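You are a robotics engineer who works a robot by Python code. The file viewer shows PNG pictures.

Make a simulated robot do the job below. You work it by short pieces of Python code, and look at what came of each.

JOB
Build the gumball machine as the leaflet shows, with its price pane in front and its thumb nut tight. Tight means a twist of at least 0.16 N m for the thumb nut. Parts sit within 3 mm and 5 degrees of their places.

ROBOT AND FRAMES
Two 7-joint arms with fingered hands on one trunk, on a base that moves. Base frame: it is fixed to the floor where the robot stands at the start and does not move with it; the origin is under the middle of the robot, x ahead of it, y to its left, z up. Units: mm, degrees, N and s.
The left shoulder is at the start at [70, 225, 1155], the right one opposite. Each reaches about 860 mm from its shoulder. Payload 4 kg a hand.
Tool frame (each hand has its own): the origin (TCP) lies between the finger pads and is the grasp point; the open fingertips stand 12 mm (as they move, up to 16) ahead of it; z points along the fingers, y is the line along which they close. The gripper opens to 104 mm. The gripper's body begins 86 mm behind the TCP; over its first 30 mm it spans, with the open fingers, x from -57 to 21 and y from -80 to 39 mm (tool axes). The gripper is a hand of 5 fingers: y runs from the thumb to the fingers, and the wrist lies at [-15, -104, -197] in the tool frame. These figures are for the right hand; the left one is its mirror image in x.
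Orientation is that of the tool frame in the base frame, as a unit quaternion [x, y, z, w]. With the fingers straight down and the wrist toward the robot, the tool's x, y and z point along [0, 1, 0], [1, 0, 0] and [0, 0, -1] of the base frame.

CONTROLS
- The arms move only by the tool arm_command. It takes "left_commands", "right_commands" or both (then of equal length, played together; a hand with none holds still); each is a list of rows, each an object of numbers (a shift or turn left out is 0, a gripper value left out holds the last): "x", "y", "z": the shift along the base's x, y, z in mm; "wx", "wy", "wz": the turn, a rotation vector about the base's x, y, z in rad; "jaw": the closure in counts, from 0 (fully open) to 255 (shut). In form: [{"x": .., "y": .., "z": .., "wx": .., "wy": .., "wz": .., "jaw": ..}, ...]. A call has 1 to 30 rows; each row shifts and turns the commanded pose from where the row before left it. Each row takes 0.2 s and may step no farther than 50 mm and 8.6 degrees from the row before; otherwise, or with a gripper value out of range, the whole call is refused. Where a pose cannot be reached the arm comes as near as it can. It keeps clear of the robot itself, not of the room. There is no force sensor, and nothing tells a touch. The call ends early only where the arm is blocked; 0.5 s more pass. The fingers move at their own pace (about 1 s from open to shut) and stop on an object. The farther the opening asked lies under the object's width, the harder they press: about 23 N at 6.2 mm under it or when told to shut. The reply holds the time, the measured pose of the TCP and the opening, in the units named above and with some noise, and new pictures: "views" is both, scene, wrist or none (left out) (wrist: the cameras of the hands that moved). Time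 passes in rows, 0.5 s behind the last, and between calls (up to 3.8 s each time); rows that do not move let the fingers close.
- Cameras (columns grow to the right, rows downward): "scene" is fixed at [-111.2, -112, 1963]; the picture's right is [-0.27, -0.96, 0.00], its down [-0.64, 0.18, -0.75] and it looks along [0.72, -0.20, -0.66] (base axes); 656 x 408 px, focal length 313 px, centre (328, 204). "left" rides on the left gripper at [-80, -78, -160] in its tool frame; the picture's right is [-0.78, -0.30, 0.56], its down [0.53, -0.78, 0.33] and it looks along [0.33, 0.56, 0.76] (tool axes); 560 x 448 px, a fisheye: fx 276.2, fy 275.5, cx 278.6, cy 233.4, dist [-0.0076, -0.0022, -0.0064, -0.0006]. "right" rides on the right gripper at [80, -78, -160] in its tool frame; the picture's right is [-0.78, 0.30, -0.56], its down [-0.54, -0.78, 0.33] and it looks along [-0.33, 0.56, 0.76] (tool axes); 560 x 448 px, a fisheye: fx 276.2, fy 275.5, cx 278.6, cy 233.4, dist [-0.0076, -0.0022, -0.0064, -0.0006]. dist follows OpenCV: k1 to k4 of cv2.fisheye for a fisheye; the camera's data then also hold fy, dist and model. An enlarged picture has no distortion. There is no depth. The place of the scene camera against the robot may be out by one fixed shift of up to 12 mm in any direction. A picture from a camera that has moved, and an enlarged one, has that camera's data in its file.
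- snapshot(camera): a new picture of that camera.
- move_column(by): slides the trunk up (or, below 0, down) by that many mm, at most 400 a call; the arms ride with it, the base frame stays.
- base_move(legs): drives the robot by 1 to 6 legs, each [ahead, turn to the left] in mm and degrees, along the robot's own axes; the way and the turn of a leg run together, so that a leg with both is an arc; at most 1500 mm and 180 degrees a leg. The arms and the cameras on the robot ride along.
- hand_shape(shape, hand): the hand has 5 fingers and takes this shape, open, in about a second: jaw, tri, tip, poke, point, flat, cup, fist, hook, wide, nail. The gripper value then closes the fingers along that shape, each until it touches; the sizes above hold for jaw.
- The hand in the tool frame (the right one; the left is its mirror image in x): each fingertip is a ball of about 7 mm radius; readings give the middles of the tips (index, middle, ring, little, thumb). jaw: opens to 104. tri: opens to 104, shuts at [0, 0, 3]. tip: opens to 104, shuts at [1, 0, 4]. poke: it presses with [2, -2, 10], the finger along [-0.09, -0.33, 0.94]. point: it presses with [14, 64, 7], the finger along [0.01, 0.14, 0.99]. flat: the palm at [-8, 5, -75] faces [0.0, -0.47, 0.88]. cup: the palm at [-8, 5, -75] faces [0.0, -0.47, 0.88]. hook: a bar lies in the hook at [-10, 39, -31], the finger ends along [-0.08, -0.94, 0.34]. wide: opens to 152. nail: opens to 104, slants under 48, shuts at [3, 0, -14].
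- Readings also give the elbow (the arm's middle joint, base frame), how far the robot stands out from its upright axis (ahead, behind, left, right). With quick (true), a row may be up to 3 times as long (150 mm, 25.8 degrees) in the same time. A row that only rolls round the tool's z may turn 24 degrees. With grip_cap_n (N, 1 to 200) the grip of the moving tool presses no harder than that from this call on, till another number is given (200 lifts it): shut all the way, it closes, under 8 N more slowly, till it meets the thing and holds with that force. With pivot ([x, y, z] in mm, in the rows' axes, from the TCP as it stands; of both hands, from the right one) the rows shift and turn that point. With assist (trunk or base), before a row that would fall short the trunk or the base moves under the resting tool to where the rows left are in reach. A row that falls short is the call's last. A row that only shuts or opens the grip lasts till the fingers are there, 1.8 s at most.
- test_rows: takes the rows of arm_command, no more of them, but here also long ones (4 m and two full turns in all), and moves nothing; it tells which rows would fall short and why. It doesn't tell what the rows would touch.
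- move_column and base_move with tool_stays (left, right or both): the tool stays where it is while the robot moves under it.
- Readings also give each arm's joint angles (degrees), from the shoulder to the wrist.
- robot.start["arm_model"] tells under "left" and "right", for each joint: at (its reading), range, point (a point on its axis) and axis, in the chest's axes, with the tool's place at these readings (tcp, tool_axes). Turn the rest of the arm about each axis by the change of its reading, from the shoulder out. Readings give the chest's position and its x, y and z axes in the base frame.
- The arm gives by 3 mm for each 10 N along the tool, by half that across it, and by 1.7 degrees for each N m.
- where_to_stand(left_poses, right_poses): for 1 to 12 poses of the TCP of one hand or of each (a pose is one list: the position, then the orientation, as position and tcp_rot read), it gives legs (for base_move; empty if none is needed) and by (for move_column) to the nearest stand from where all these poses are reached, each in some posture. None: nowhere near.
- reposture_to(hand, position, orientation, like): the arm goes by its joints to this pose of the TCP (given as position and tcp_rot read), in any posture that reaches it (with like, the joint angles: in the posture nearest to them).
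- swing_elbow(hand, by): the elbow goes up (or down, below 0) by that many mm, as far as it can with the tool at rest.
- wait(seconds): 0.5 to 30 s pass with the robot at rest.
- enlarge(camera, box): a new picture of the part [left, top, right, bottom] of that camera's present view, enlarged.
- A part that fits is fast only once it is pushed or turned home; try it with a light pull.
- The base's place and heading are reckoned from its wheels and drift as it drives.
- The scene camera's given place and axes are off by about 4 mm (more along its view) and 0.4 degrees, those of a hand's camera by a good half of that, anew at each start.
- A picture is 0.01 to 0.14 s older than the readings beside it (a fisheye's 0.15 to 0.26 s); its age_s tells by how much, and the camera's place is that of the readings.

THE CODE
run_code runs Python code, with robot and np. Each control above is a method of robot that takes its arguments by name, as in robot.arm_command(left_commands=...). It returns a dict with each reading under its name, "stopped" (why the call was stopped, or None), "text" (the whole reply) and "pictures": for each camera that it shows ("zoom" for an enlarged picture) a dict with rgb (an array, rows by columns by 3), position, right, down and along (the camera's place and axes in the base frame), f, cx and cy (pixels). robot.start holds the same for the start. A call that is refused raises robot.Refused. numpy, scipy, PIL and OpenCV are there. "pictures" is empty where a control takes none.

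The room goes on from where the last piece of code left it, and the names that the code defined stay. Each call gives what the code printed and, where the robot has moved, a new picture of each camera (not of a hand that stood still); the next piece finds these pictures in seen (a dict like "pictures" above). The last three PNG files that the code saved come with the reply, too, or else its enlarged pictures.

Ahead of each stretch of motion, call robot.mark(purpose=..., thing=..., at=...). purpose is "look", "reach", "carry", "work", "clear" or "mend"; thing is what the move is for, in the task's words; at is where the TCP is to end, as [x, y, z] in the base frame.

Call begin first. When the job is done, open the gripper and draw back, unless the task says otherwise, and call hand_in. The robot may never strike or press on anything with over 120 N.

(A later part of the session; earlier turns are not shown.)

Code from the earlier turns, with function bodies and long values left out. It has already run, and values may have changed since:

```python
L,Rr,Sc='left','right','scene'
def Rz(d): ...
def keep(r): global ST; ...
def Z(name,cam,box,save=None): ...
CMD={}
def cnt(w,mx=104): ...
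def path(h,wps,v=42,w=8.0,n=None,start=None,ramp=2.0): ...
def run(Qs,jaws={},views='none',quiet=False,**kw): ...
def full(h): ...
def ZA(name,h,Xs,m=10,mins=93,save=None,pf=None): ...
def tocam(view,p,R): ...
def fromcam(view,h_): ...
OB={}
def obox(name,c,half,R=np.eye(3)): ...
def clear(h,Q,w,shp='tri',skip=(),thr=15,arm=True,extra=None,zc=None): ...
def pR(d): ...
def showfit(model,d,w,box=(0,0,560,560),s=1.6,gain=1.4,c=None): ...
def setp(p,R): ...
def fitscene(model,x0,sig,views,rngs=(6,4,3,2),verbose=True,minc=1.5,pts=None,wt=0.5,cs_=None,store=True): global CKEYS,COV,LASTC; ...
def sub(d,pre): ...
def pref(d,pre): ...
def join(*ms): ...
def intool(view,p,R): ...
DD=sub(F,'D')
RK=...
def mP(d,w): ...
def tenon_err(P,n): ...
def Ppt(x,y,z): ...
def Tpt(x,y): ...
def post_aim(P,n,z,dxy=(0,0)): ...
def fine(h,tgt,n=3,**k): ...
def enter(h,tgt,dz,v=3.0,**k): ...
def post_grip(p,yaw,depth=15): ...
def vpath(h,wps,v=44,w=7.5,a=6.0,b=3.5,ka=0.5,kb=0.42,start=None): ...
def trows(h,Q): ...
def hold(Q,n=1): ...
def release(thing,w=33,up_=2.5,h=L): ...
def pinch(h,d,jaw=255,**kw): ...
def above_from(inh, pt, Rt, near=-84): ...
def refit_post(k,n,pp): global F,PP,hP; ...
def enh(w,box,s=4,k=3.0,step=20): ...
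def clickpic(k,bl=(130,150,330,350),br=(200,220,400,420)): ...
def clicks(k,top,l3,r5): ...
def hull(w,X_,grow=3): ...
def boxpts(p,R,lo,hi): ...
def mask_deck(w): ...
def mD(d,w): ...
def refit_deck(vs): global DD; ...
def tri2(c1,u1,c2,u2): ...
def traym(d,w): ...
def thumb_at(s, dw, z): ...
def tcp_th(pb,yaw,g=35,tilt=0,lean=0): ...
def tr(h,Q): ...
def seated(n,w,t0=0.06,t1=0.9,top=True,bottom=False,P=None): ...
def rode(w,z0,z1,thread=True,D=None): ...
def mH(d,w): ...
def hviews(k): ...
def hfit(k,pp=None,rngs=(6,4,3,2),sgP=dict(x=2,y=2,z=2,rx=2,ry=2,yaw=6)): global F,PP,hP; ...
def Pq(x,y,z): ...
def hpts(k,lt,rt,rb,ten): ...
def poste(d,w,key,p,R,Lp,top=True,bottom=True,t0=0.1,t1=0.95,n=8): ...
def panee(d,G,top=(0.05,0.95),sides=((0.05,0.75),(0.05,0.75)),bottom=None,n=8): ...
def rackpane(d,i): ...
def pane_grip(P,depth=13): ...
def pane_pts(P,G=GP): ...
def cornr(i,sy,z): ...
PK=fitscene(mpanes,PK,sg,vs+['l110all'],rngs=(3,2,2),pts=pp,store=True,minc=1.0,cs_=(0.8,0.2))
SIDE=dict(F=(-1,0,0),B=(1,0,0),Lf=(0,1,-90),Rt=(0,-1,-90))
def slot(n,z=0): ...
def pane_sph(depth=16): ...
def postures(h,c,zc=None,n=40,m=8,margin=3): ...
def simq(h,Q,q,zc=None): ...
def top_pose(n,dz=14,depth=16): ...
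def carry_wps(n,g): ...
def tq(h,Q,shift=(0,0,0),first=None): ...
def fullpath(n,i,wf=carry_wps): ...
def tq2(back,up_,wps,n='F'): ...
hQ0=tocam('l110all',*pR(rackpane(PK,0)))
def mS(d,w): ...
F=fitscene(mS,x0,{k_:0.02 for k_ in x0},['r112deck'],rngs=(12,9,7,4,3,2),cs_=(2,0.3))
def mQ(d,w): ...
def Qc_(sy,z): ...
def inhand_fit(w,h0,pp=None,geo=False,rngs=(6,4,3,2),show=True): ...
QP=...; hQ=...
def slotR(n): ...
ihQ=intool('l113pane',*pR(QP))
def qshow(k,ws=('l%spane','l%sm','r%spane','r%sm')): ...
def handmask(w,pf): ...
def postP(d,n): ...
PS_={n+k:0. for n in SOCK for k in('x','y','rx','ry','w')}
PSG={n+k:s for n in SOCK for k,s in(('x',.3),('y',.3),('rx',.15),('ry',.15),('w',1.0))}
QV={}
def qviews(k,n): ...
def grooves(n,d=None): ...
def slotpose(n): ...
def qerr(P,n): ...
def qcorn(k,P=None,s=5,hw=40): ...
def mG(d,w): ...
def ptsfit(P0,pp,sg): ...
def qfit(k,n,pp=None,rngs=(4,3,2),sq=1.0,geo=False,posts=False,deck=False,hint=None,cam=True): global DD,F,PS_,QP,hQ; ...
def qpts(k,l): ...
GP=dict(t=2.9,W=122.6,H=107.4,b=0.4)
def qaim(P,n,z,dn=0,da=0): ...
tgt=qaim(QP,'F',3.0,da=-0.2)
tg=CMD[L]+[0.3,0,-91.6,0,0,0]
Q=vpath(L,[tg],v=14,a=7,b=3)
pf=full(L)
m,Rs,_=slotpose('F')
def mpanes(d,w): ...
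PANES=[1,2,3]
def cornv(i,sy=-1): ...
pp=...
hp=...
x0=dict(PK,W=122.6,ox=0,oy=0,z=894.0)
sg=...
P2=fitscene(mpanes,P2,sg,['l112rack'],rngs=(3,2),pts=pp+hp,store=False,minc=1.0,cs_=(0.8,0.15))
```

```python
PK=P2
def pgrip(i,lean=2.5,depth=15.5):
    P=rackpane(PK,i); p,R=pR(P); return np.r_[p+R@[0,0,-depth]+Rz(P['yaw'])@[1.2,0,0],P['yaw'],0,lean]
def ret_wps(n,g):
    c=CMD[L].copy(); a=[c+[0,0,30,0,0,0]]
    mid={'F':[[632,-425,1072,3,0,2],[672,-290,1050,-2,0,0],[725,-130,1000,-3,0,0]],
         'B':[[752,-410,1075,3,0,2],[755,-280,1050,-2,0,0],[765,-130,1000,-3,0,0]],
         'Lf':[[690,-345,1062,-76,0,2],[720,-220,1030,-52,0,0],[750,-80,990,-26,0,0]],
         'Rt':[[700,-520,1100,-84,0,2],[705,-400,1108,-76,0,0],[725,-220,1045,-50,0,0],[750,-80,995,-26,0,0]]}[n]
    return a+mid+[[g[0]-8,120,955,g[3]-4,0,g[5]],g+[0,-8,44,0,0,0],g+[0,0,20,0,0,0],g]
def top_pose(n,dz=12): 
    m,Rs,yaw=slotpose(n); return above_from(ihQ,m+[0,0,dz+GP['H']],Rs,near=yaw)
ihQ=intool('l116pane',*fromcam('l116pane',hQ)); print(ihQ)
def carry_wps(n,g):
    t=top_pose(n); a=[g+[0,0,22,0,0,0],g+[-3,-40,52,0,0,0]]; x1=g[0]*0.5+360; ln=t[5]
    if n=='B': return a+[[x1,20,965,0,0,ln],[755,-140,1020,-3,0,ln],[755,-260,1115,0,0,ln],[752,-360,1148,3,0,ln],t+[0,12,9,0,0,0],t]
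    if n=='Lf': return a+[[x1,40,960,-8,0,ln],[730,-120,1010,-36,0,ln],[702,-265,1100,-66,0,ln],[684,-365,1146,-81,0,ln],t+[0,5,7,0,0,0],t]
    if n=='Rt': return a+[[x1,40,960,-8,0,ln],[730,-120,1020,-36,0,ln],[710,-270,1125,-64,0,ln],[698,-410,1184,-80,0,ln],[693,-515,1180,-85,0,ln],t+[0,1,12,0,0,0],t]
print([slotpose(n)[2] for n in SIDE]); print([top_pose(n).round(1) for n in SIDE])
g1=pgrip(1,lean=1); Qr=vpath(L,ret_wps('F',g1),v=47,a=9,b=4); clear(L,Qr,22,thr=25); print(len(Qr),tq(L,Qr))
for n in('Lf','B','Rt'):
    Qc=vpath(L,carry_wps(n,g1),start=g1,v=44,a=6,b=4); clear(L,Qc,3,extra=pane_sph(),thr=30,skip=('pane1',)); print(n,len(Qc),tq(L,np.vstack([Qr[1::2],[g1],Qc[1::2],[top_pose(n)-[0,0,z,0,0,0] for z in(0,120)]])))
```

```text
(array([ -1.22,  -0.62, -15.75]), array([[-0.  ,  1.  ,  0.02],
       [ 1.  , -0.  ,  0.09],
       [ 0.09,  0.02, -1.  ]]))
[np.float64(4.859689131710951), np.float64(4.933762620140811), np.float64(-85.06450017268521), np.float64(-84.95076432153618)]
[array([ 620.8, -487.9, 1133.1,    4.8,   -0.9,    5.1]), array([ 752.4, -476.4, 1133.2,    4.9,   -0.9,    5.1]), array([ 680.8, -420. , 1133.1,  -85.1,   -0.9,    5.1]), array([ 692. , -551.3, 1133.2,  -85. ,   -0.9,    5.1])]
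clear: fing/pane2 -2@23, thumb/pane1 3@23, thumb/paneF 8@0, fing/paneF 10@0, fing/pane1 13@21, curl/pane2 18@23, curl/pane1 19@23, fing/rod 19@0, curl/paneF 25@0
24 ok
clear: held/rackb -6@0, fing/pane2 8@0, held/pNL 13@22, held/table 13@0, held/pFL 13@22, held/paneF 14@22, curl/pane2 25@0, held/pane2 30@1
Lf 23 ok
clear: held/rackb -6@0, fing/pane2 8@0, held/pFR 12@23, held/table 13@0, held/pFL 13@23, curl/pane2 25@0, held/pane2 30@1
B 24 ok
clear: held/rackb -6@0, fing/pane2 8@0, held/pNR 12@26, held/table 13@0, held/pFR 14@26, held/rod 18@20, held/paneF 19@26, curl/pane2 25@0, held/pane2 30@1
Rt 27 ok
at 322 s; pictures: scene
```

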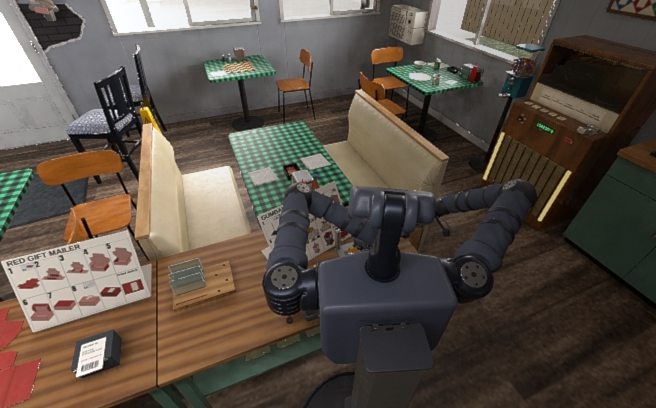

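```python
g1=pgrip(1,lean=3)+[-1.2,0,0,0,0,0]
for i in PANES: p,R=pR(rackpane(PK,i)); obox(f'pane{i}',p+R@[0,0,-54],(1.5,62,54),R)
Qr=vpath(L,ret_wps('F',g1),v=47,a=9,b=4); clear(L,Qr,18,thr=15)
robot.mark(purpose='reach',thing='second pane',at=g1[:3].tolist())
if tq(L,Qr)=='ok':
    r=run({L:hold(Qr)},{L:[cnt(22,102)]*6+[cnt(18,102)]}); print(r['left_fingertips'])
def rack_fit(k,i,show=True):
    global PK,hQ0
    pf=full(L); w=f'l{k}all'; Z(w,L,(235,100,435,300)); handmask(w,pf)
    x0=dict(PK); sg=dict({k_:0.02 for k_ in x0},x=1.5,y=1.5,z=0.7,**{f'dx{j}':1.5 for j in PANES},**{f'dy{j}':.5 for j in PANES})
    P2=fitscene(mpanes,x0,sg,[w],rngs=(5,4,3,2),store=False,minc=1.0,cs_=(0.05,0.02)); ih=intool(w,*pR(rackpane(P2,i))); print(ih[0].round(1)); hQ0=tocam(w,*pR(rackpane(P2,i)))
    showfit(mpanes,P2,w).save('a.png'); return P2
P2=rack_fit(118,1)
```

```text
clear: fing/pane2 5@23, thumb/paneF 6@0, thumb/pane1 7@23, fing/pane1 7@21, fing/paneF 8@0
left at [792.5 229.  878.5   6.    0.3   3.3] err [-1.5 -0.4  0.7 -0.1  0.3  0.3] w 18.1 q [  75.   86. -122.   68.  140.   -8.  -34.] elb [ 454.  166. 1277.] zc 1298.0
[[-7.7, 15.9, 4.1], [9.2, 16.4, 4.1], [26.0, -6.7, -54.8], [36.2, -8.2, -61.5], [-0.8, -17.0, 2.7]]
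x=745.49±0.84 y=223.17±0.39 z=893.09±0.64 dx1=6.05±0.77 dx2=-0.28±0.83 dx3=-0.57±0.85 dy1=0.23±0.35 dy2=0.04±0.35 dy3=0.07±0.34
  cams {'st145left': [-0.0, -0.0, -0.0, -0.0, 0.0, -0.0]} n [51] med 0.34 pts 
[ -0.5   3.1 -14.5]
at 328 s; pictures: scene, left, a.png
```

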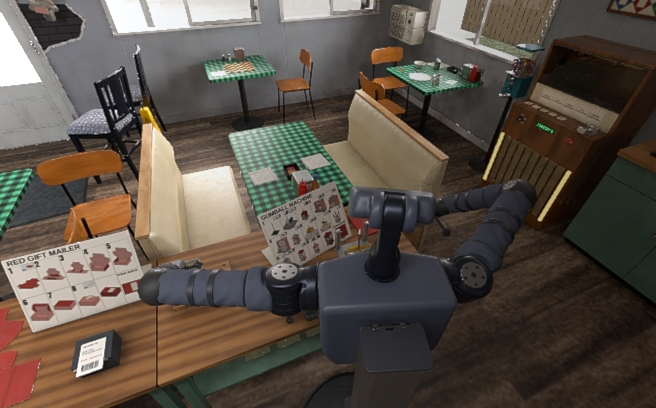

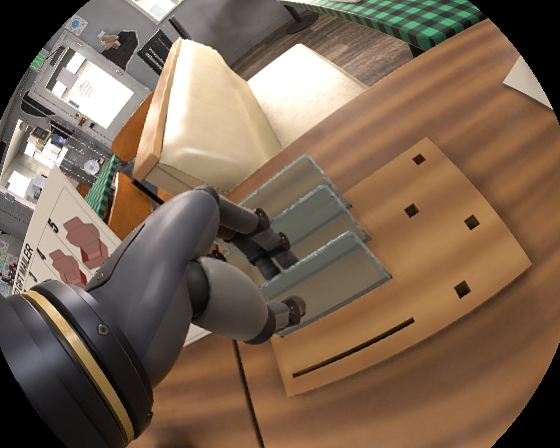

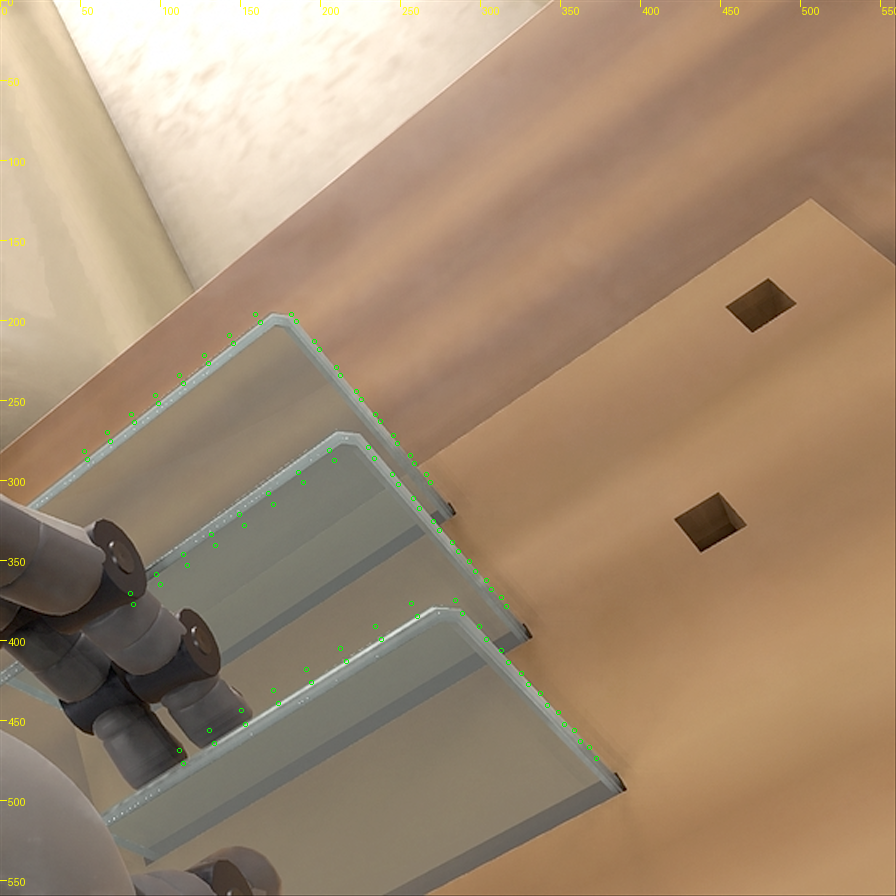

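```python
def carry(n,thing,k,extra_skip=()):
    g=CMD[L].copy(); t=top_pose(n); Qc=vpath(L,carry_wps(n,g),v=44,a=6,b=4)
    res=tq(L,np.vstack([Qc,[t-[0,0,z,0,0,0] for z in(60,120)]])); print(res,len(Qc))
    if res!='ok': return False
    pinch(L,np.zeros(3),255,grip_cap_n=14)
    robot.mark(purpose='carry',thing=thing,at=(t-[0,0,121,0,0,0])[:3].tolist())
    r=run({L:hold(Qc,2)}); print(r['left_fingertips']); return True
hQF=tocam('l116pane',*fromcam('l116pane',hQ))
if carry('Lf','second pane',119):
    del OB['pane1']; PANES=[2,3]
    qviews(119,'Lf'); qshow(119)
```

```text
ok 23
left at [792.6 229.  878.6   6.    0.3   3.3] err [-1.4 -0.4  0.8 -0.1  0.3  0.3] w 0.0 q [  75.   86. -122.   68.  140.   -8.  -34.] elb [ 454.  166. 1277.] zc 1298.0
tips [[-8.6, 6.8, 3.5], [9.1, 6.6, 4.1], [24.7, -7.3, -56.3], [36.0, -8.2, -62.1], [0.0, -6.3, 2.7]] 
left at [ 680.  -422.  1133.   -85.1   -0.7    5.5] err [-0.8 -2.  -0.1  0.   0.2  0.5] w 0.0 q [100.  44. -98. 116.  96. -43.  -0.] elb [ 632.    8. 1340.] zc 1298.4
[[-7.7, 6.6, 4.3], [8.3, 6.7, 5.2], [25.1, -3.4, -65.3], [37.0, -5.8, -69.9], [0.0, -6.3, 2.7]]
at 334 s; pictures: scene, left, a.png
```

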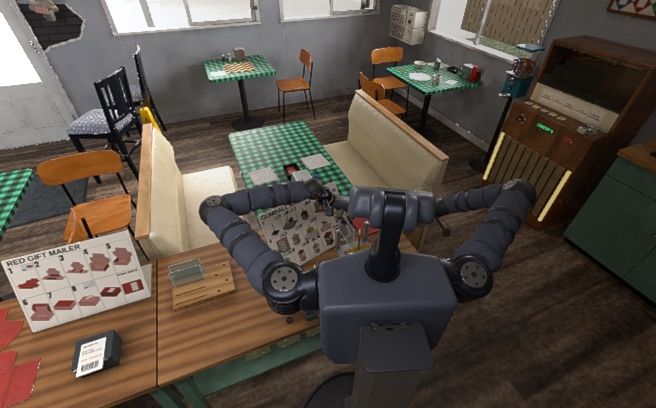

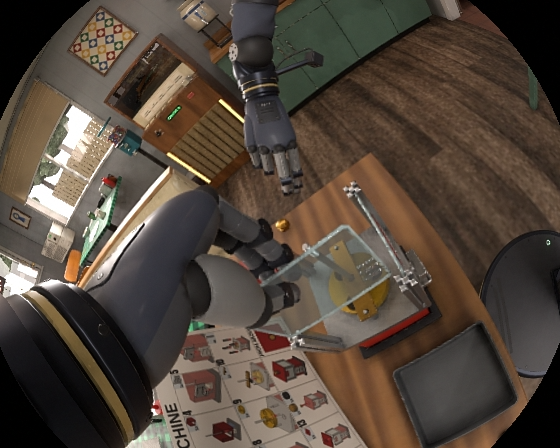

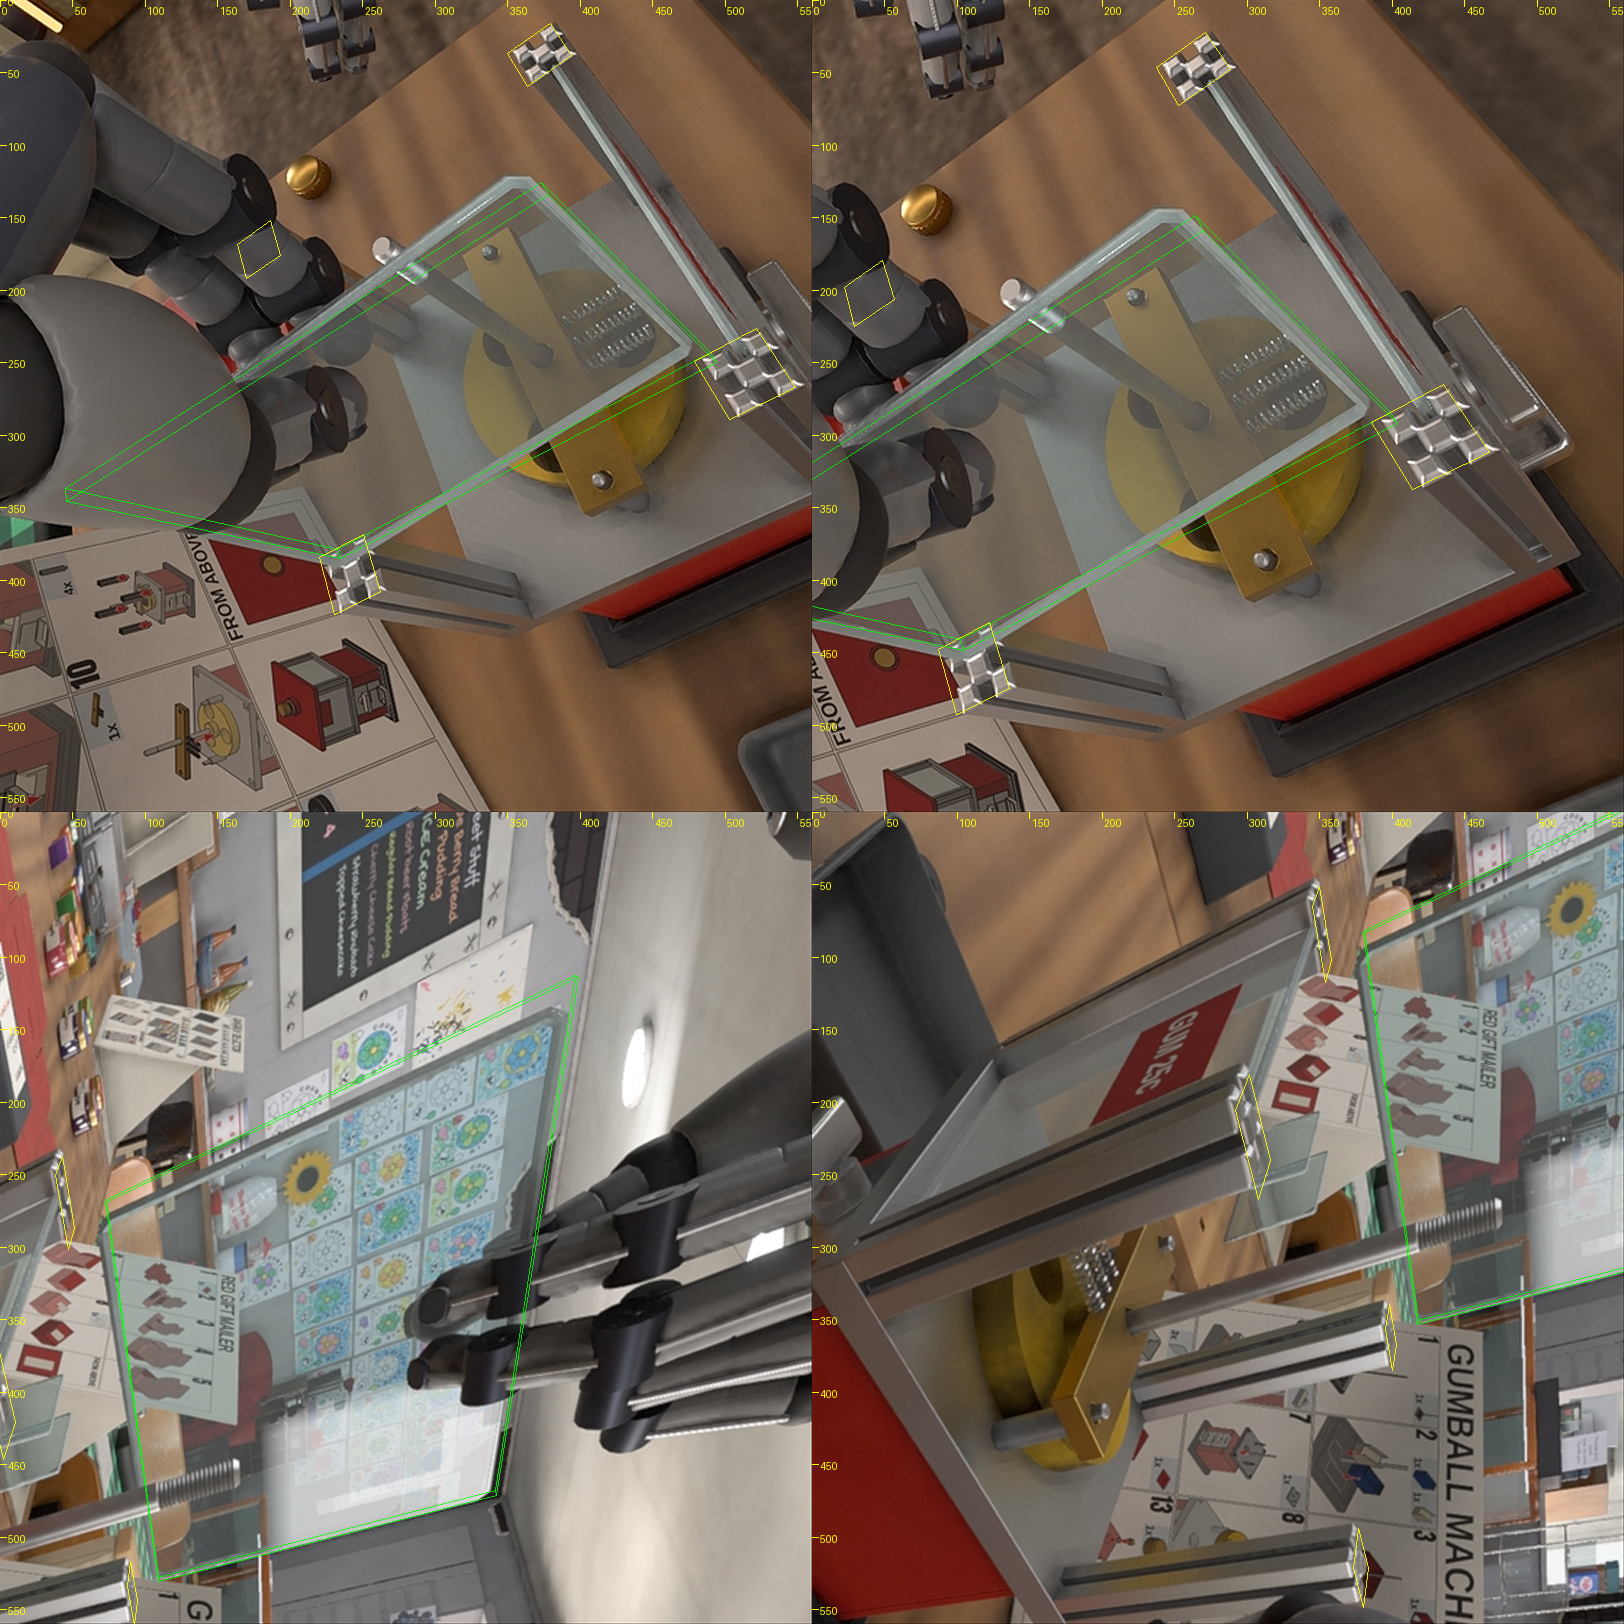

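```python
def qcam(k,deck=False,posts=False):
    global F,DD,PS_
    x0={**pref(DD,'D'),**PS_}; sg={k_:0.02 for k_ in x0}
    if deck: sg.update(pref(dict(x=1,y=1,yaw=.7),'D'))
    if posts: sg.update(PSG)
    F=fitscene(mG,x0,sg,[f'l{k}m',f'r{k}m',f'r{k}deck'],rngs=(10,7,5,3,2),cs_=(1.5,0.3)); DD=sub(F,'D'); PS_={k_:F[k_] for k_ in PS_}
    return dict(GP,**setp(*fromcam(f'l{k}pane',hQ)))
Q0=qcam(119); 
Q0=ptsfit(Q0,qpts(119,[(380,90),(418,351),(388,134),(341,471),(357,120),(477,240),(238,389)]),dict(x=4,y=4,z=4,rx=4,ry=4,yaw=5)); qerr(Q0,'Lf'); qcorn(119,Q0,s=8,hw=25)
```

```text
cams {'st147left': [-0.78, 0.67, 0.88, -0.04, 0.1, -0.16], 'st147right': [1.1, 1.52, 0.95, 0.04, -0.12, 0.04]} n [166, 160, 58] med 0.29 pts 
pts [-0.9  5.1 -0.6 -0.2  3.9 -2.3 -4.4  0.2 -0.2  0.1  0.9  0.  -4.8  0.3]
bottom corners - groove tops (normal, along, z): [ 7.94  3.16 11.53] [ 0.4   2.92 11.39] lean n/along deg [0.58 0.1 ]
r119m -1 1 [379.1  95.1]
r119m 1 1 [417.4 350.8]
r119pane -1 0 [391.9 131.7]
r119pane 1 0 [336.6 471.2]
l119pane -1 0 [356.8 120.1]
l119pane -1 1 [477.9 240. ]
l119pane 1 1 [233.2 389.3]
at 334 s; pictures: a.png
```

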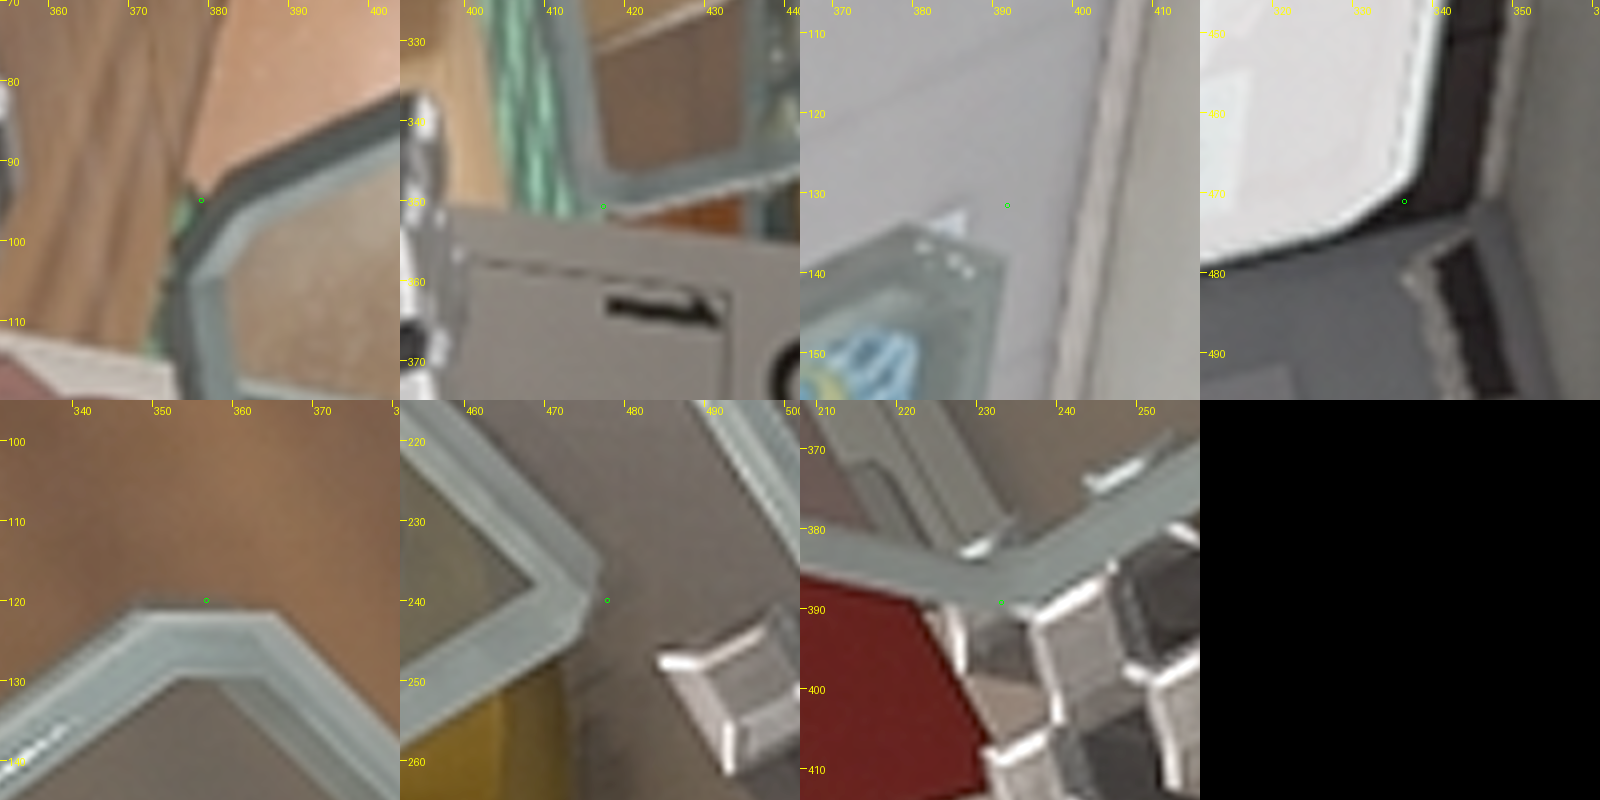

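```python
e=qfit(119,'Lf',qpts(119,[(376.5,97),(416,350),(391,134),(338,472),(357,120),(476,239),(232,388)]),geo=True,cam=False,rngs=(3,2))
```

```text
pts [ 1.5  0.3  1.2  2.2 -0.6 -0.9 -1.7 -0.2 -0.4 -0.2  0.3  0.1  0.4  0.1]
Qx=682.97±0.26 Qy=-423.42±0.48 Qz=1148.04±0.38 Qrx=0.35±0.22 Qry=-0.05±0.11 Qyaw=-81.41±0.17 Qt=3.03±0.21 QW=122.44±0.25 QH=108.16±0.28
  cams {'st147left': [-1.16, 0.57, 1.07, -0.01, 0.04, -0.13], 'st147right': [1.24, 1.42, 0.96, 0.06, -0.11, 0.07]} n [54, 173, 50, 194, 60] med 0.32 pts [ 0.3  1.6  0.3  2.4  0.4 -0.5 -1.  -0.4 -0.4 -0.1  0.3  0.6  1.1  0.4]
bottom corners - groove tops (normal, along, z): [ 8.88  3.66 10.45] [ 1.07  3.41 10.68] lean n/along deg [ 0.34 -0.08]
in tool [  0.8   2.3 -14.8] [-0.4 -8.6 92.1]
at 334 s; pictures: a.png
```

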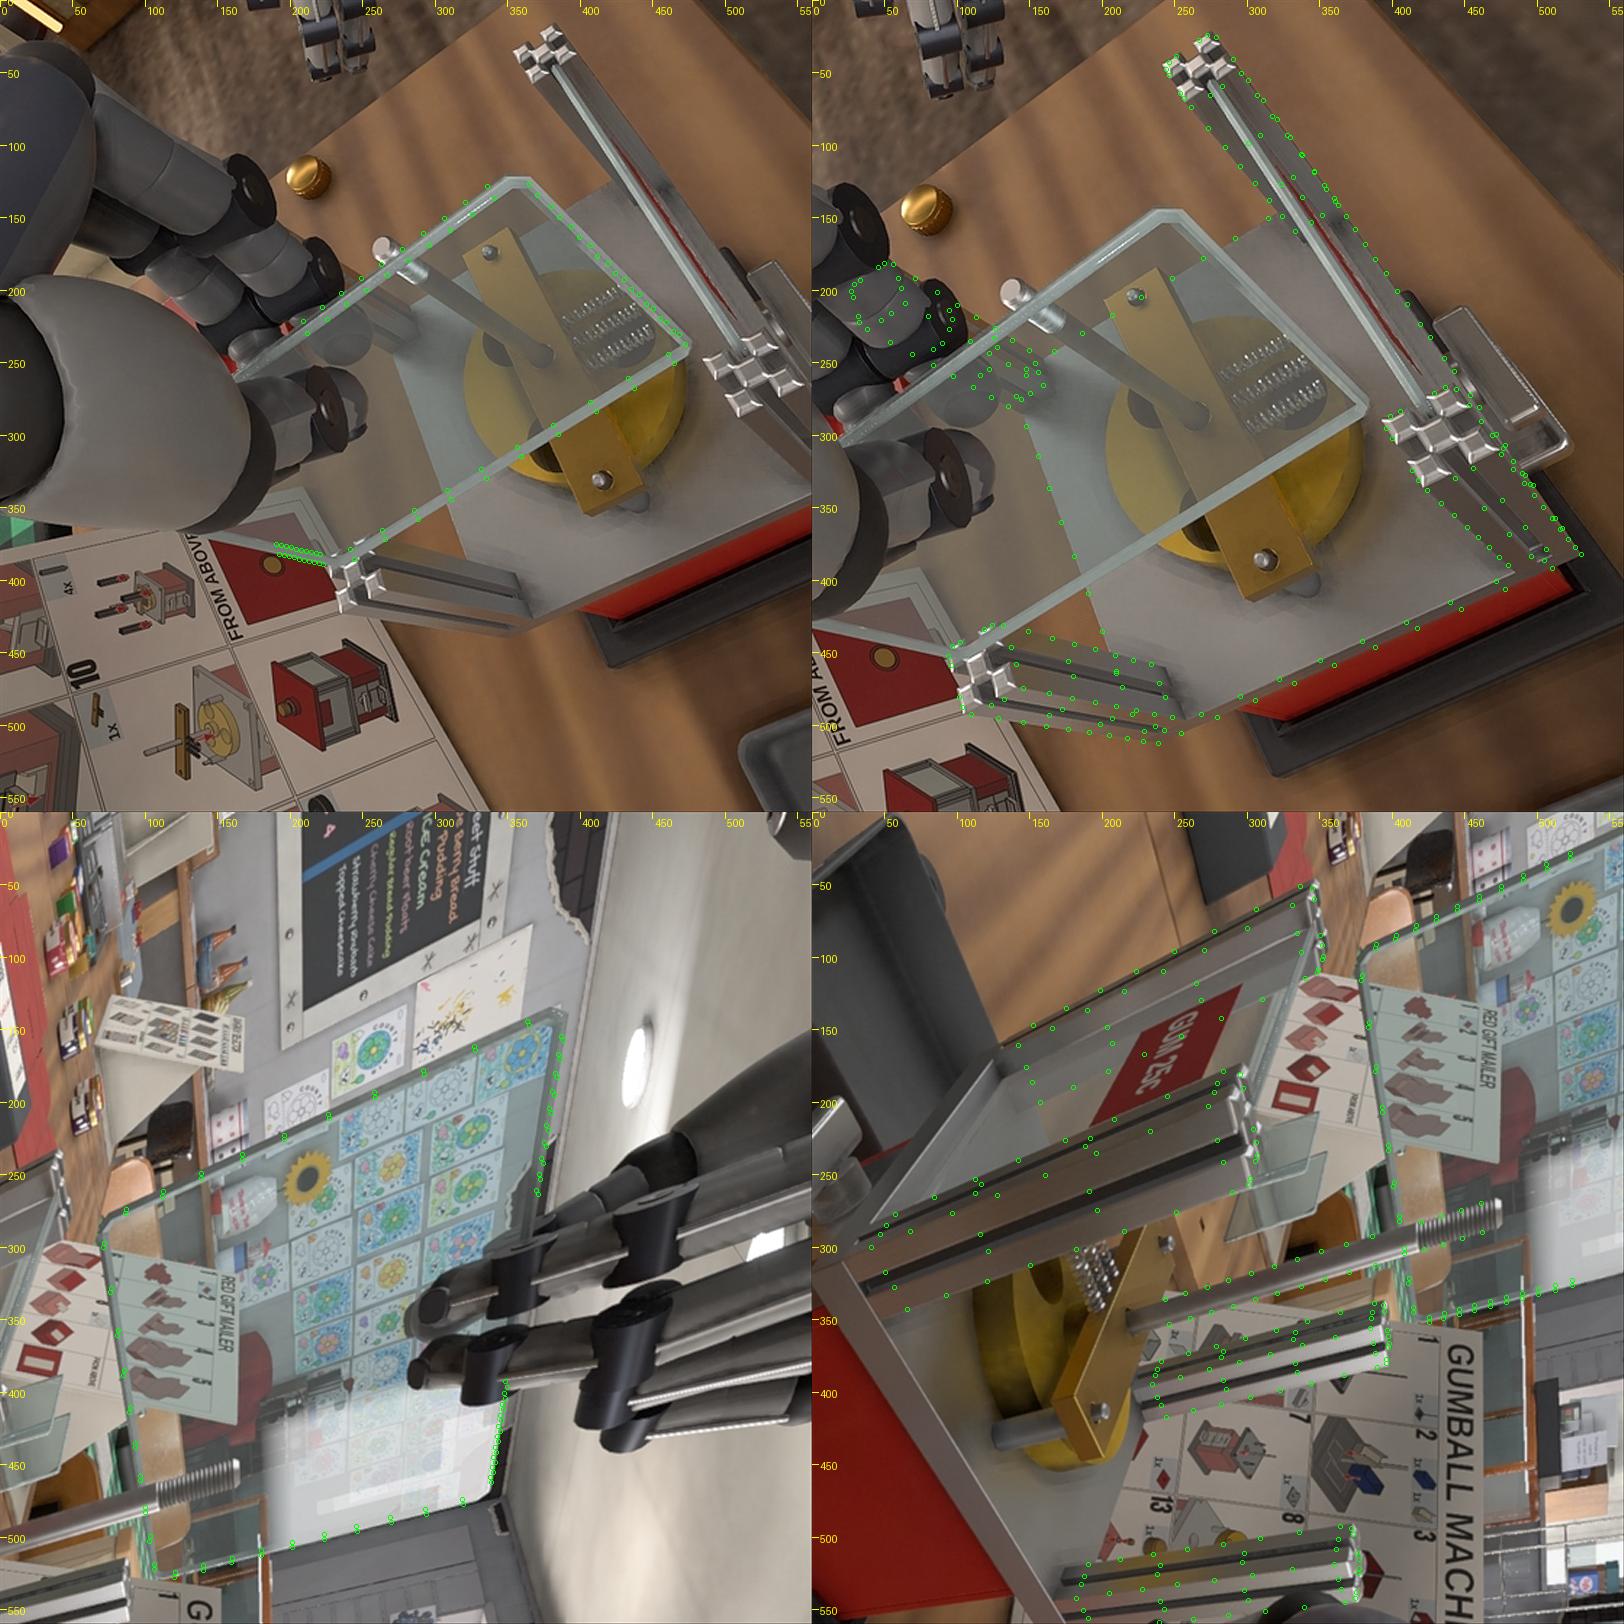

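```python
GP=dict(t=3.0,W=122.5,H=107.9,b=0.4)
tgt=qaim(QP,'Lf',4.0); print(CMD[L],tgt)
fine(L,tgt,n=3)
qviews(120,'Lf'); e=qfit(120,'Lf',rngs=(5,4,3,2),sq=0.7)
```

```text
[ 680.76 -419.98 1133.1   -85.14   -0.91    5.06] [ 677.12 -414.63 1126.26  -88.79   -0.82    5.4 ]
left at [ 676.9 -417.1 1126.2  -89.    -0.6    6. ] err [-0.2 -2.5 -0.1 -0.2  0.2  0.6] w 0.0 q [ 98.  45. -97. 116.  99. -44.  -8.] elb [ 631.   10. 1331.] zc 1298.4
Qx=679.20±0.30 Qy=-417.83±0.44 Qz=1140.71±0.32 Qrx=-0.18±0.21 Qry=-0.50±0.17 Qyaw=-85.85±0.22
  cams {'st148left': [-0.65, 0.07, 0.16, -0.01, 0.16, 0.14], 'st148right': [1.09, 1.82, 1.05, 0.02, -0.12, 0.06]} n [58, 144, 60, 200, 57] med 0.34 pts 
bottom corners - groove tops (normal, along, z): [-0.69  1.02  2.98] [0.99 1.   4.02] lean n/along deg [-0.23 -0.48]
in tool [  0.9   2.4 -13.5] [ 0.4 -8.5 93.8]
at 335 s; pictures: scene, left, a.png
```

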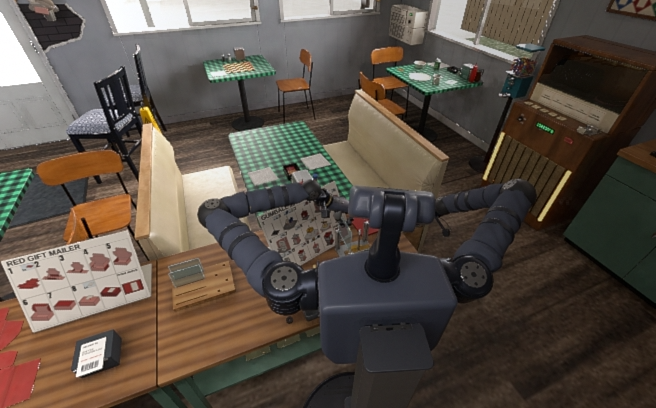

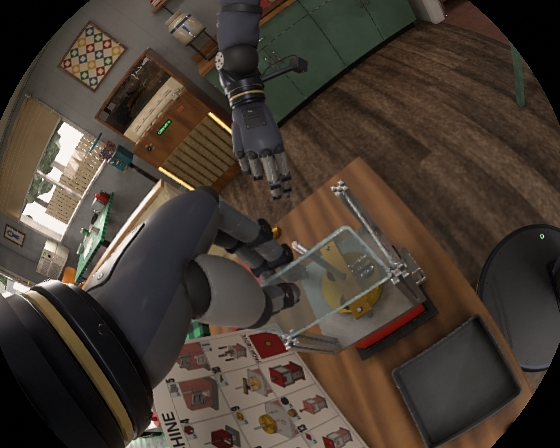

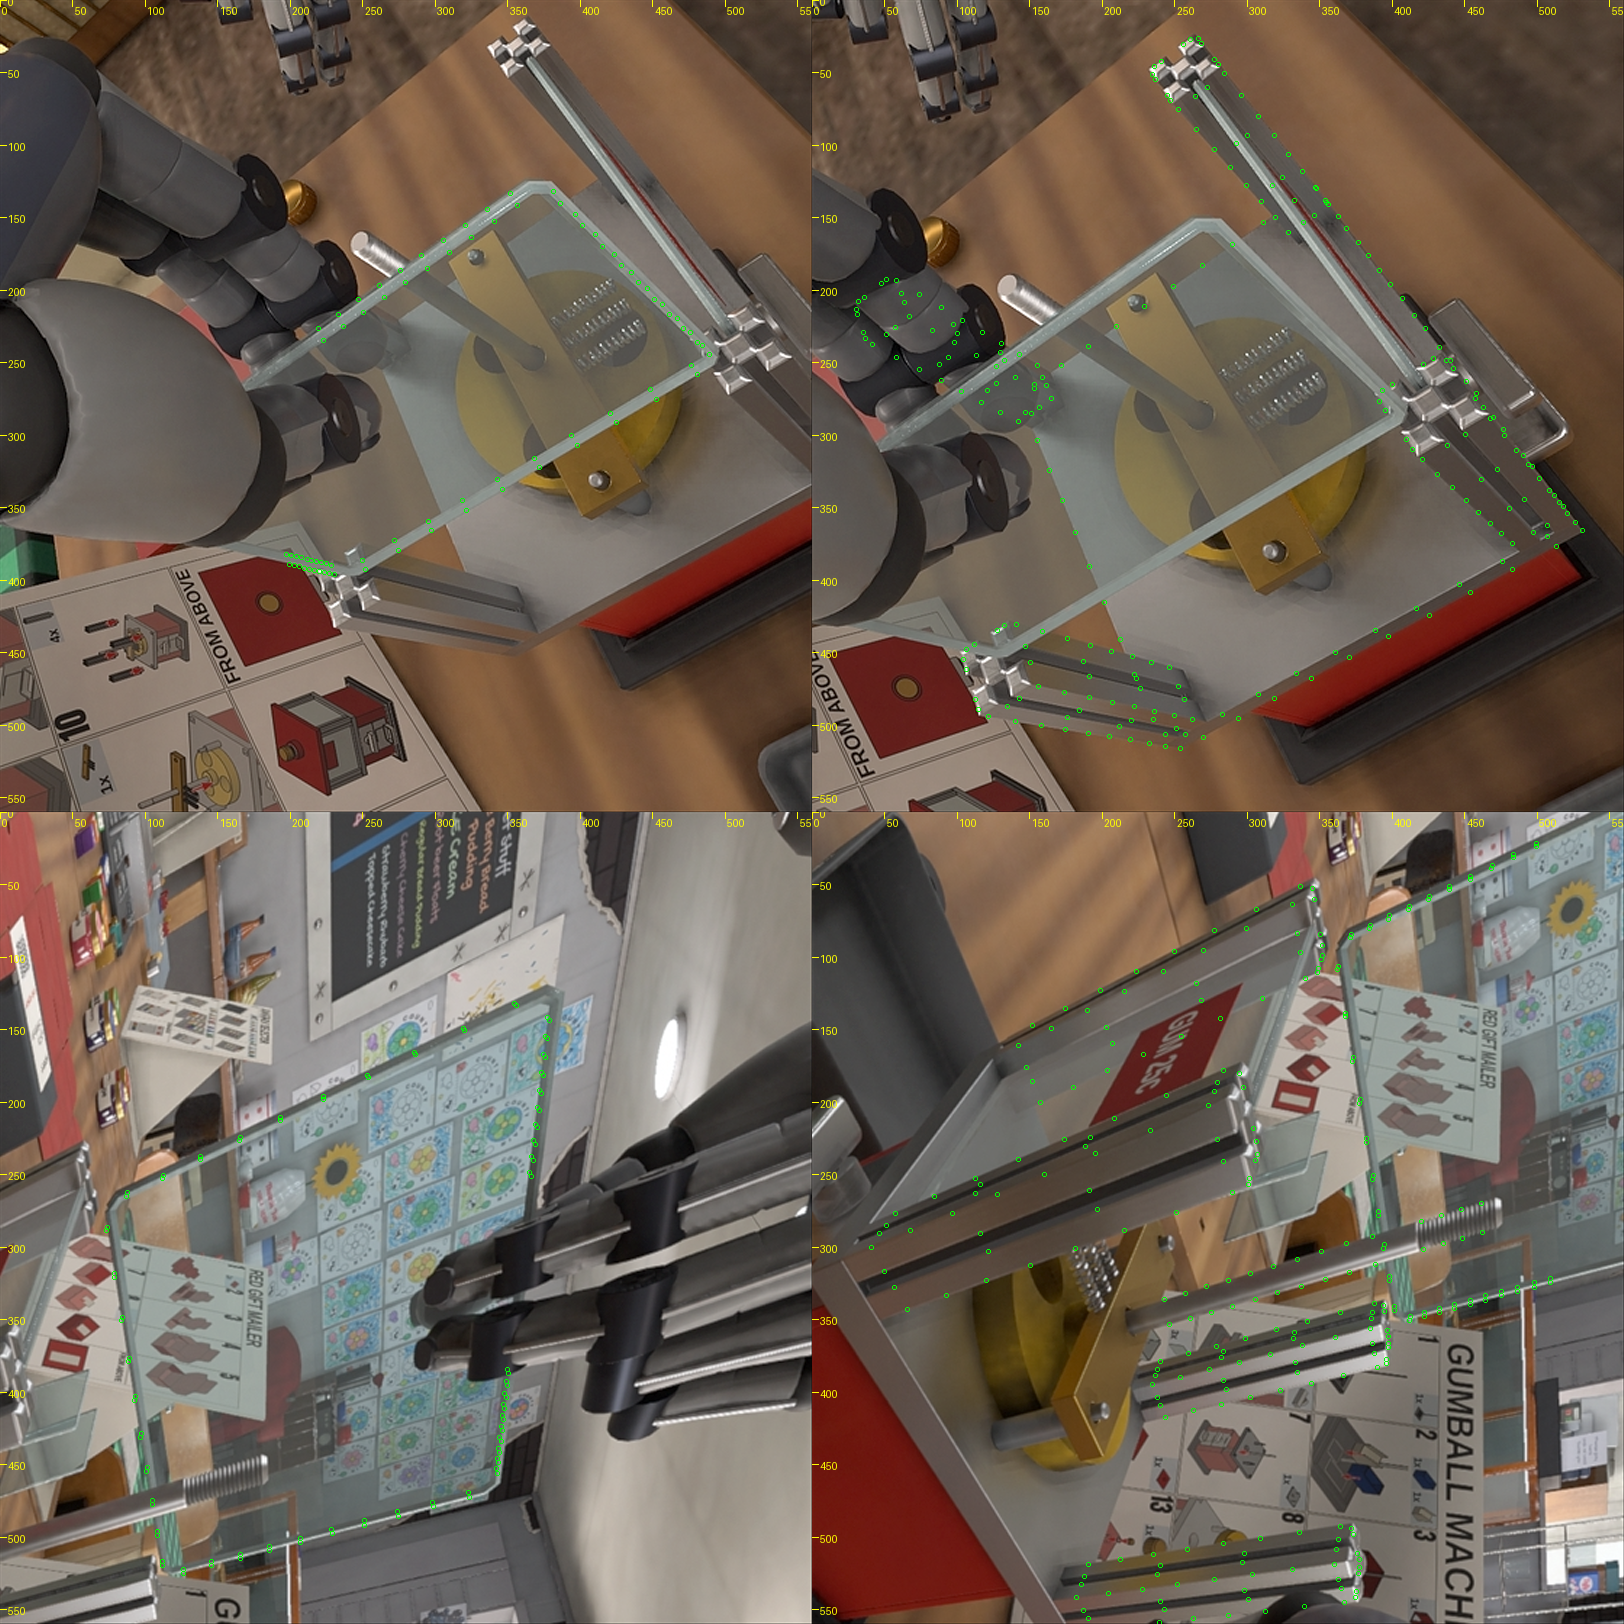

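```python
def qenter(n,k,frac=0.7,dn=0,da=0):
    t=qaim(QP,n,3.0,dn=dn,da=da); t[[0,1,3,4,5]]=(CMD[L]+(t-CMD[L])*frac)[[0,1,3,4,5]]; print(t)
    Q=np.vstack([[t],path(L,[t-[0,0,20,0,0,0]],v=5,start=t,ramp=1.5)]); run({L:hold(Q)})
    qviews(k,n); QV[f'r{k}m']=dict(top=None,sides=((0.3,0.75),(0.3,0.75)),bottom=(0.15,0.85)); return qfit(k,n,rngs=(4,3,2),sq=0.7)
e=qenter('Lf',121)
```

```text
[ 676.94 -414.81 1125.79  -88.21   -0.48    5.27]
left at [ 676.7 -417.6 1105.7  -88.4   -0.1    5.7] err [-0.2 -2.8 -0.1 -0.2  0.3  0.5] w 0.0 q [ 96.  44. -98. 116.  97. -42.  -7.] elb [ 636.   10. 1320.] zc 1298.4
Qx=678.93±0.27 Qy=-418.51±0.44 Qz=1120.48±0.29 Qrx=0.10±0.21 Qry=0.19±0.18 Qyaw=-85.62±0.21
  cams {'st149left': [-0.87, 1.1, 0.73, 0.05, 0.06, -0.02], 'st149right': [1.03, 1.52, 0.84, 0.05, -0.14, 0.05]} n [58, 141, 66, 204, 59] med 0.34 pts 
bottom corners - groove tops (normal, along, z): [ -0.41  -0.57 -16.54] [  0.77  -0.58 -16.94] lean n/along deg [0.11 0.18]
in tool [  1.1   2.2 -13.6] [ 0.1 -8.7 93.7]
at 337 s; pictures: scene, left, a.png
```

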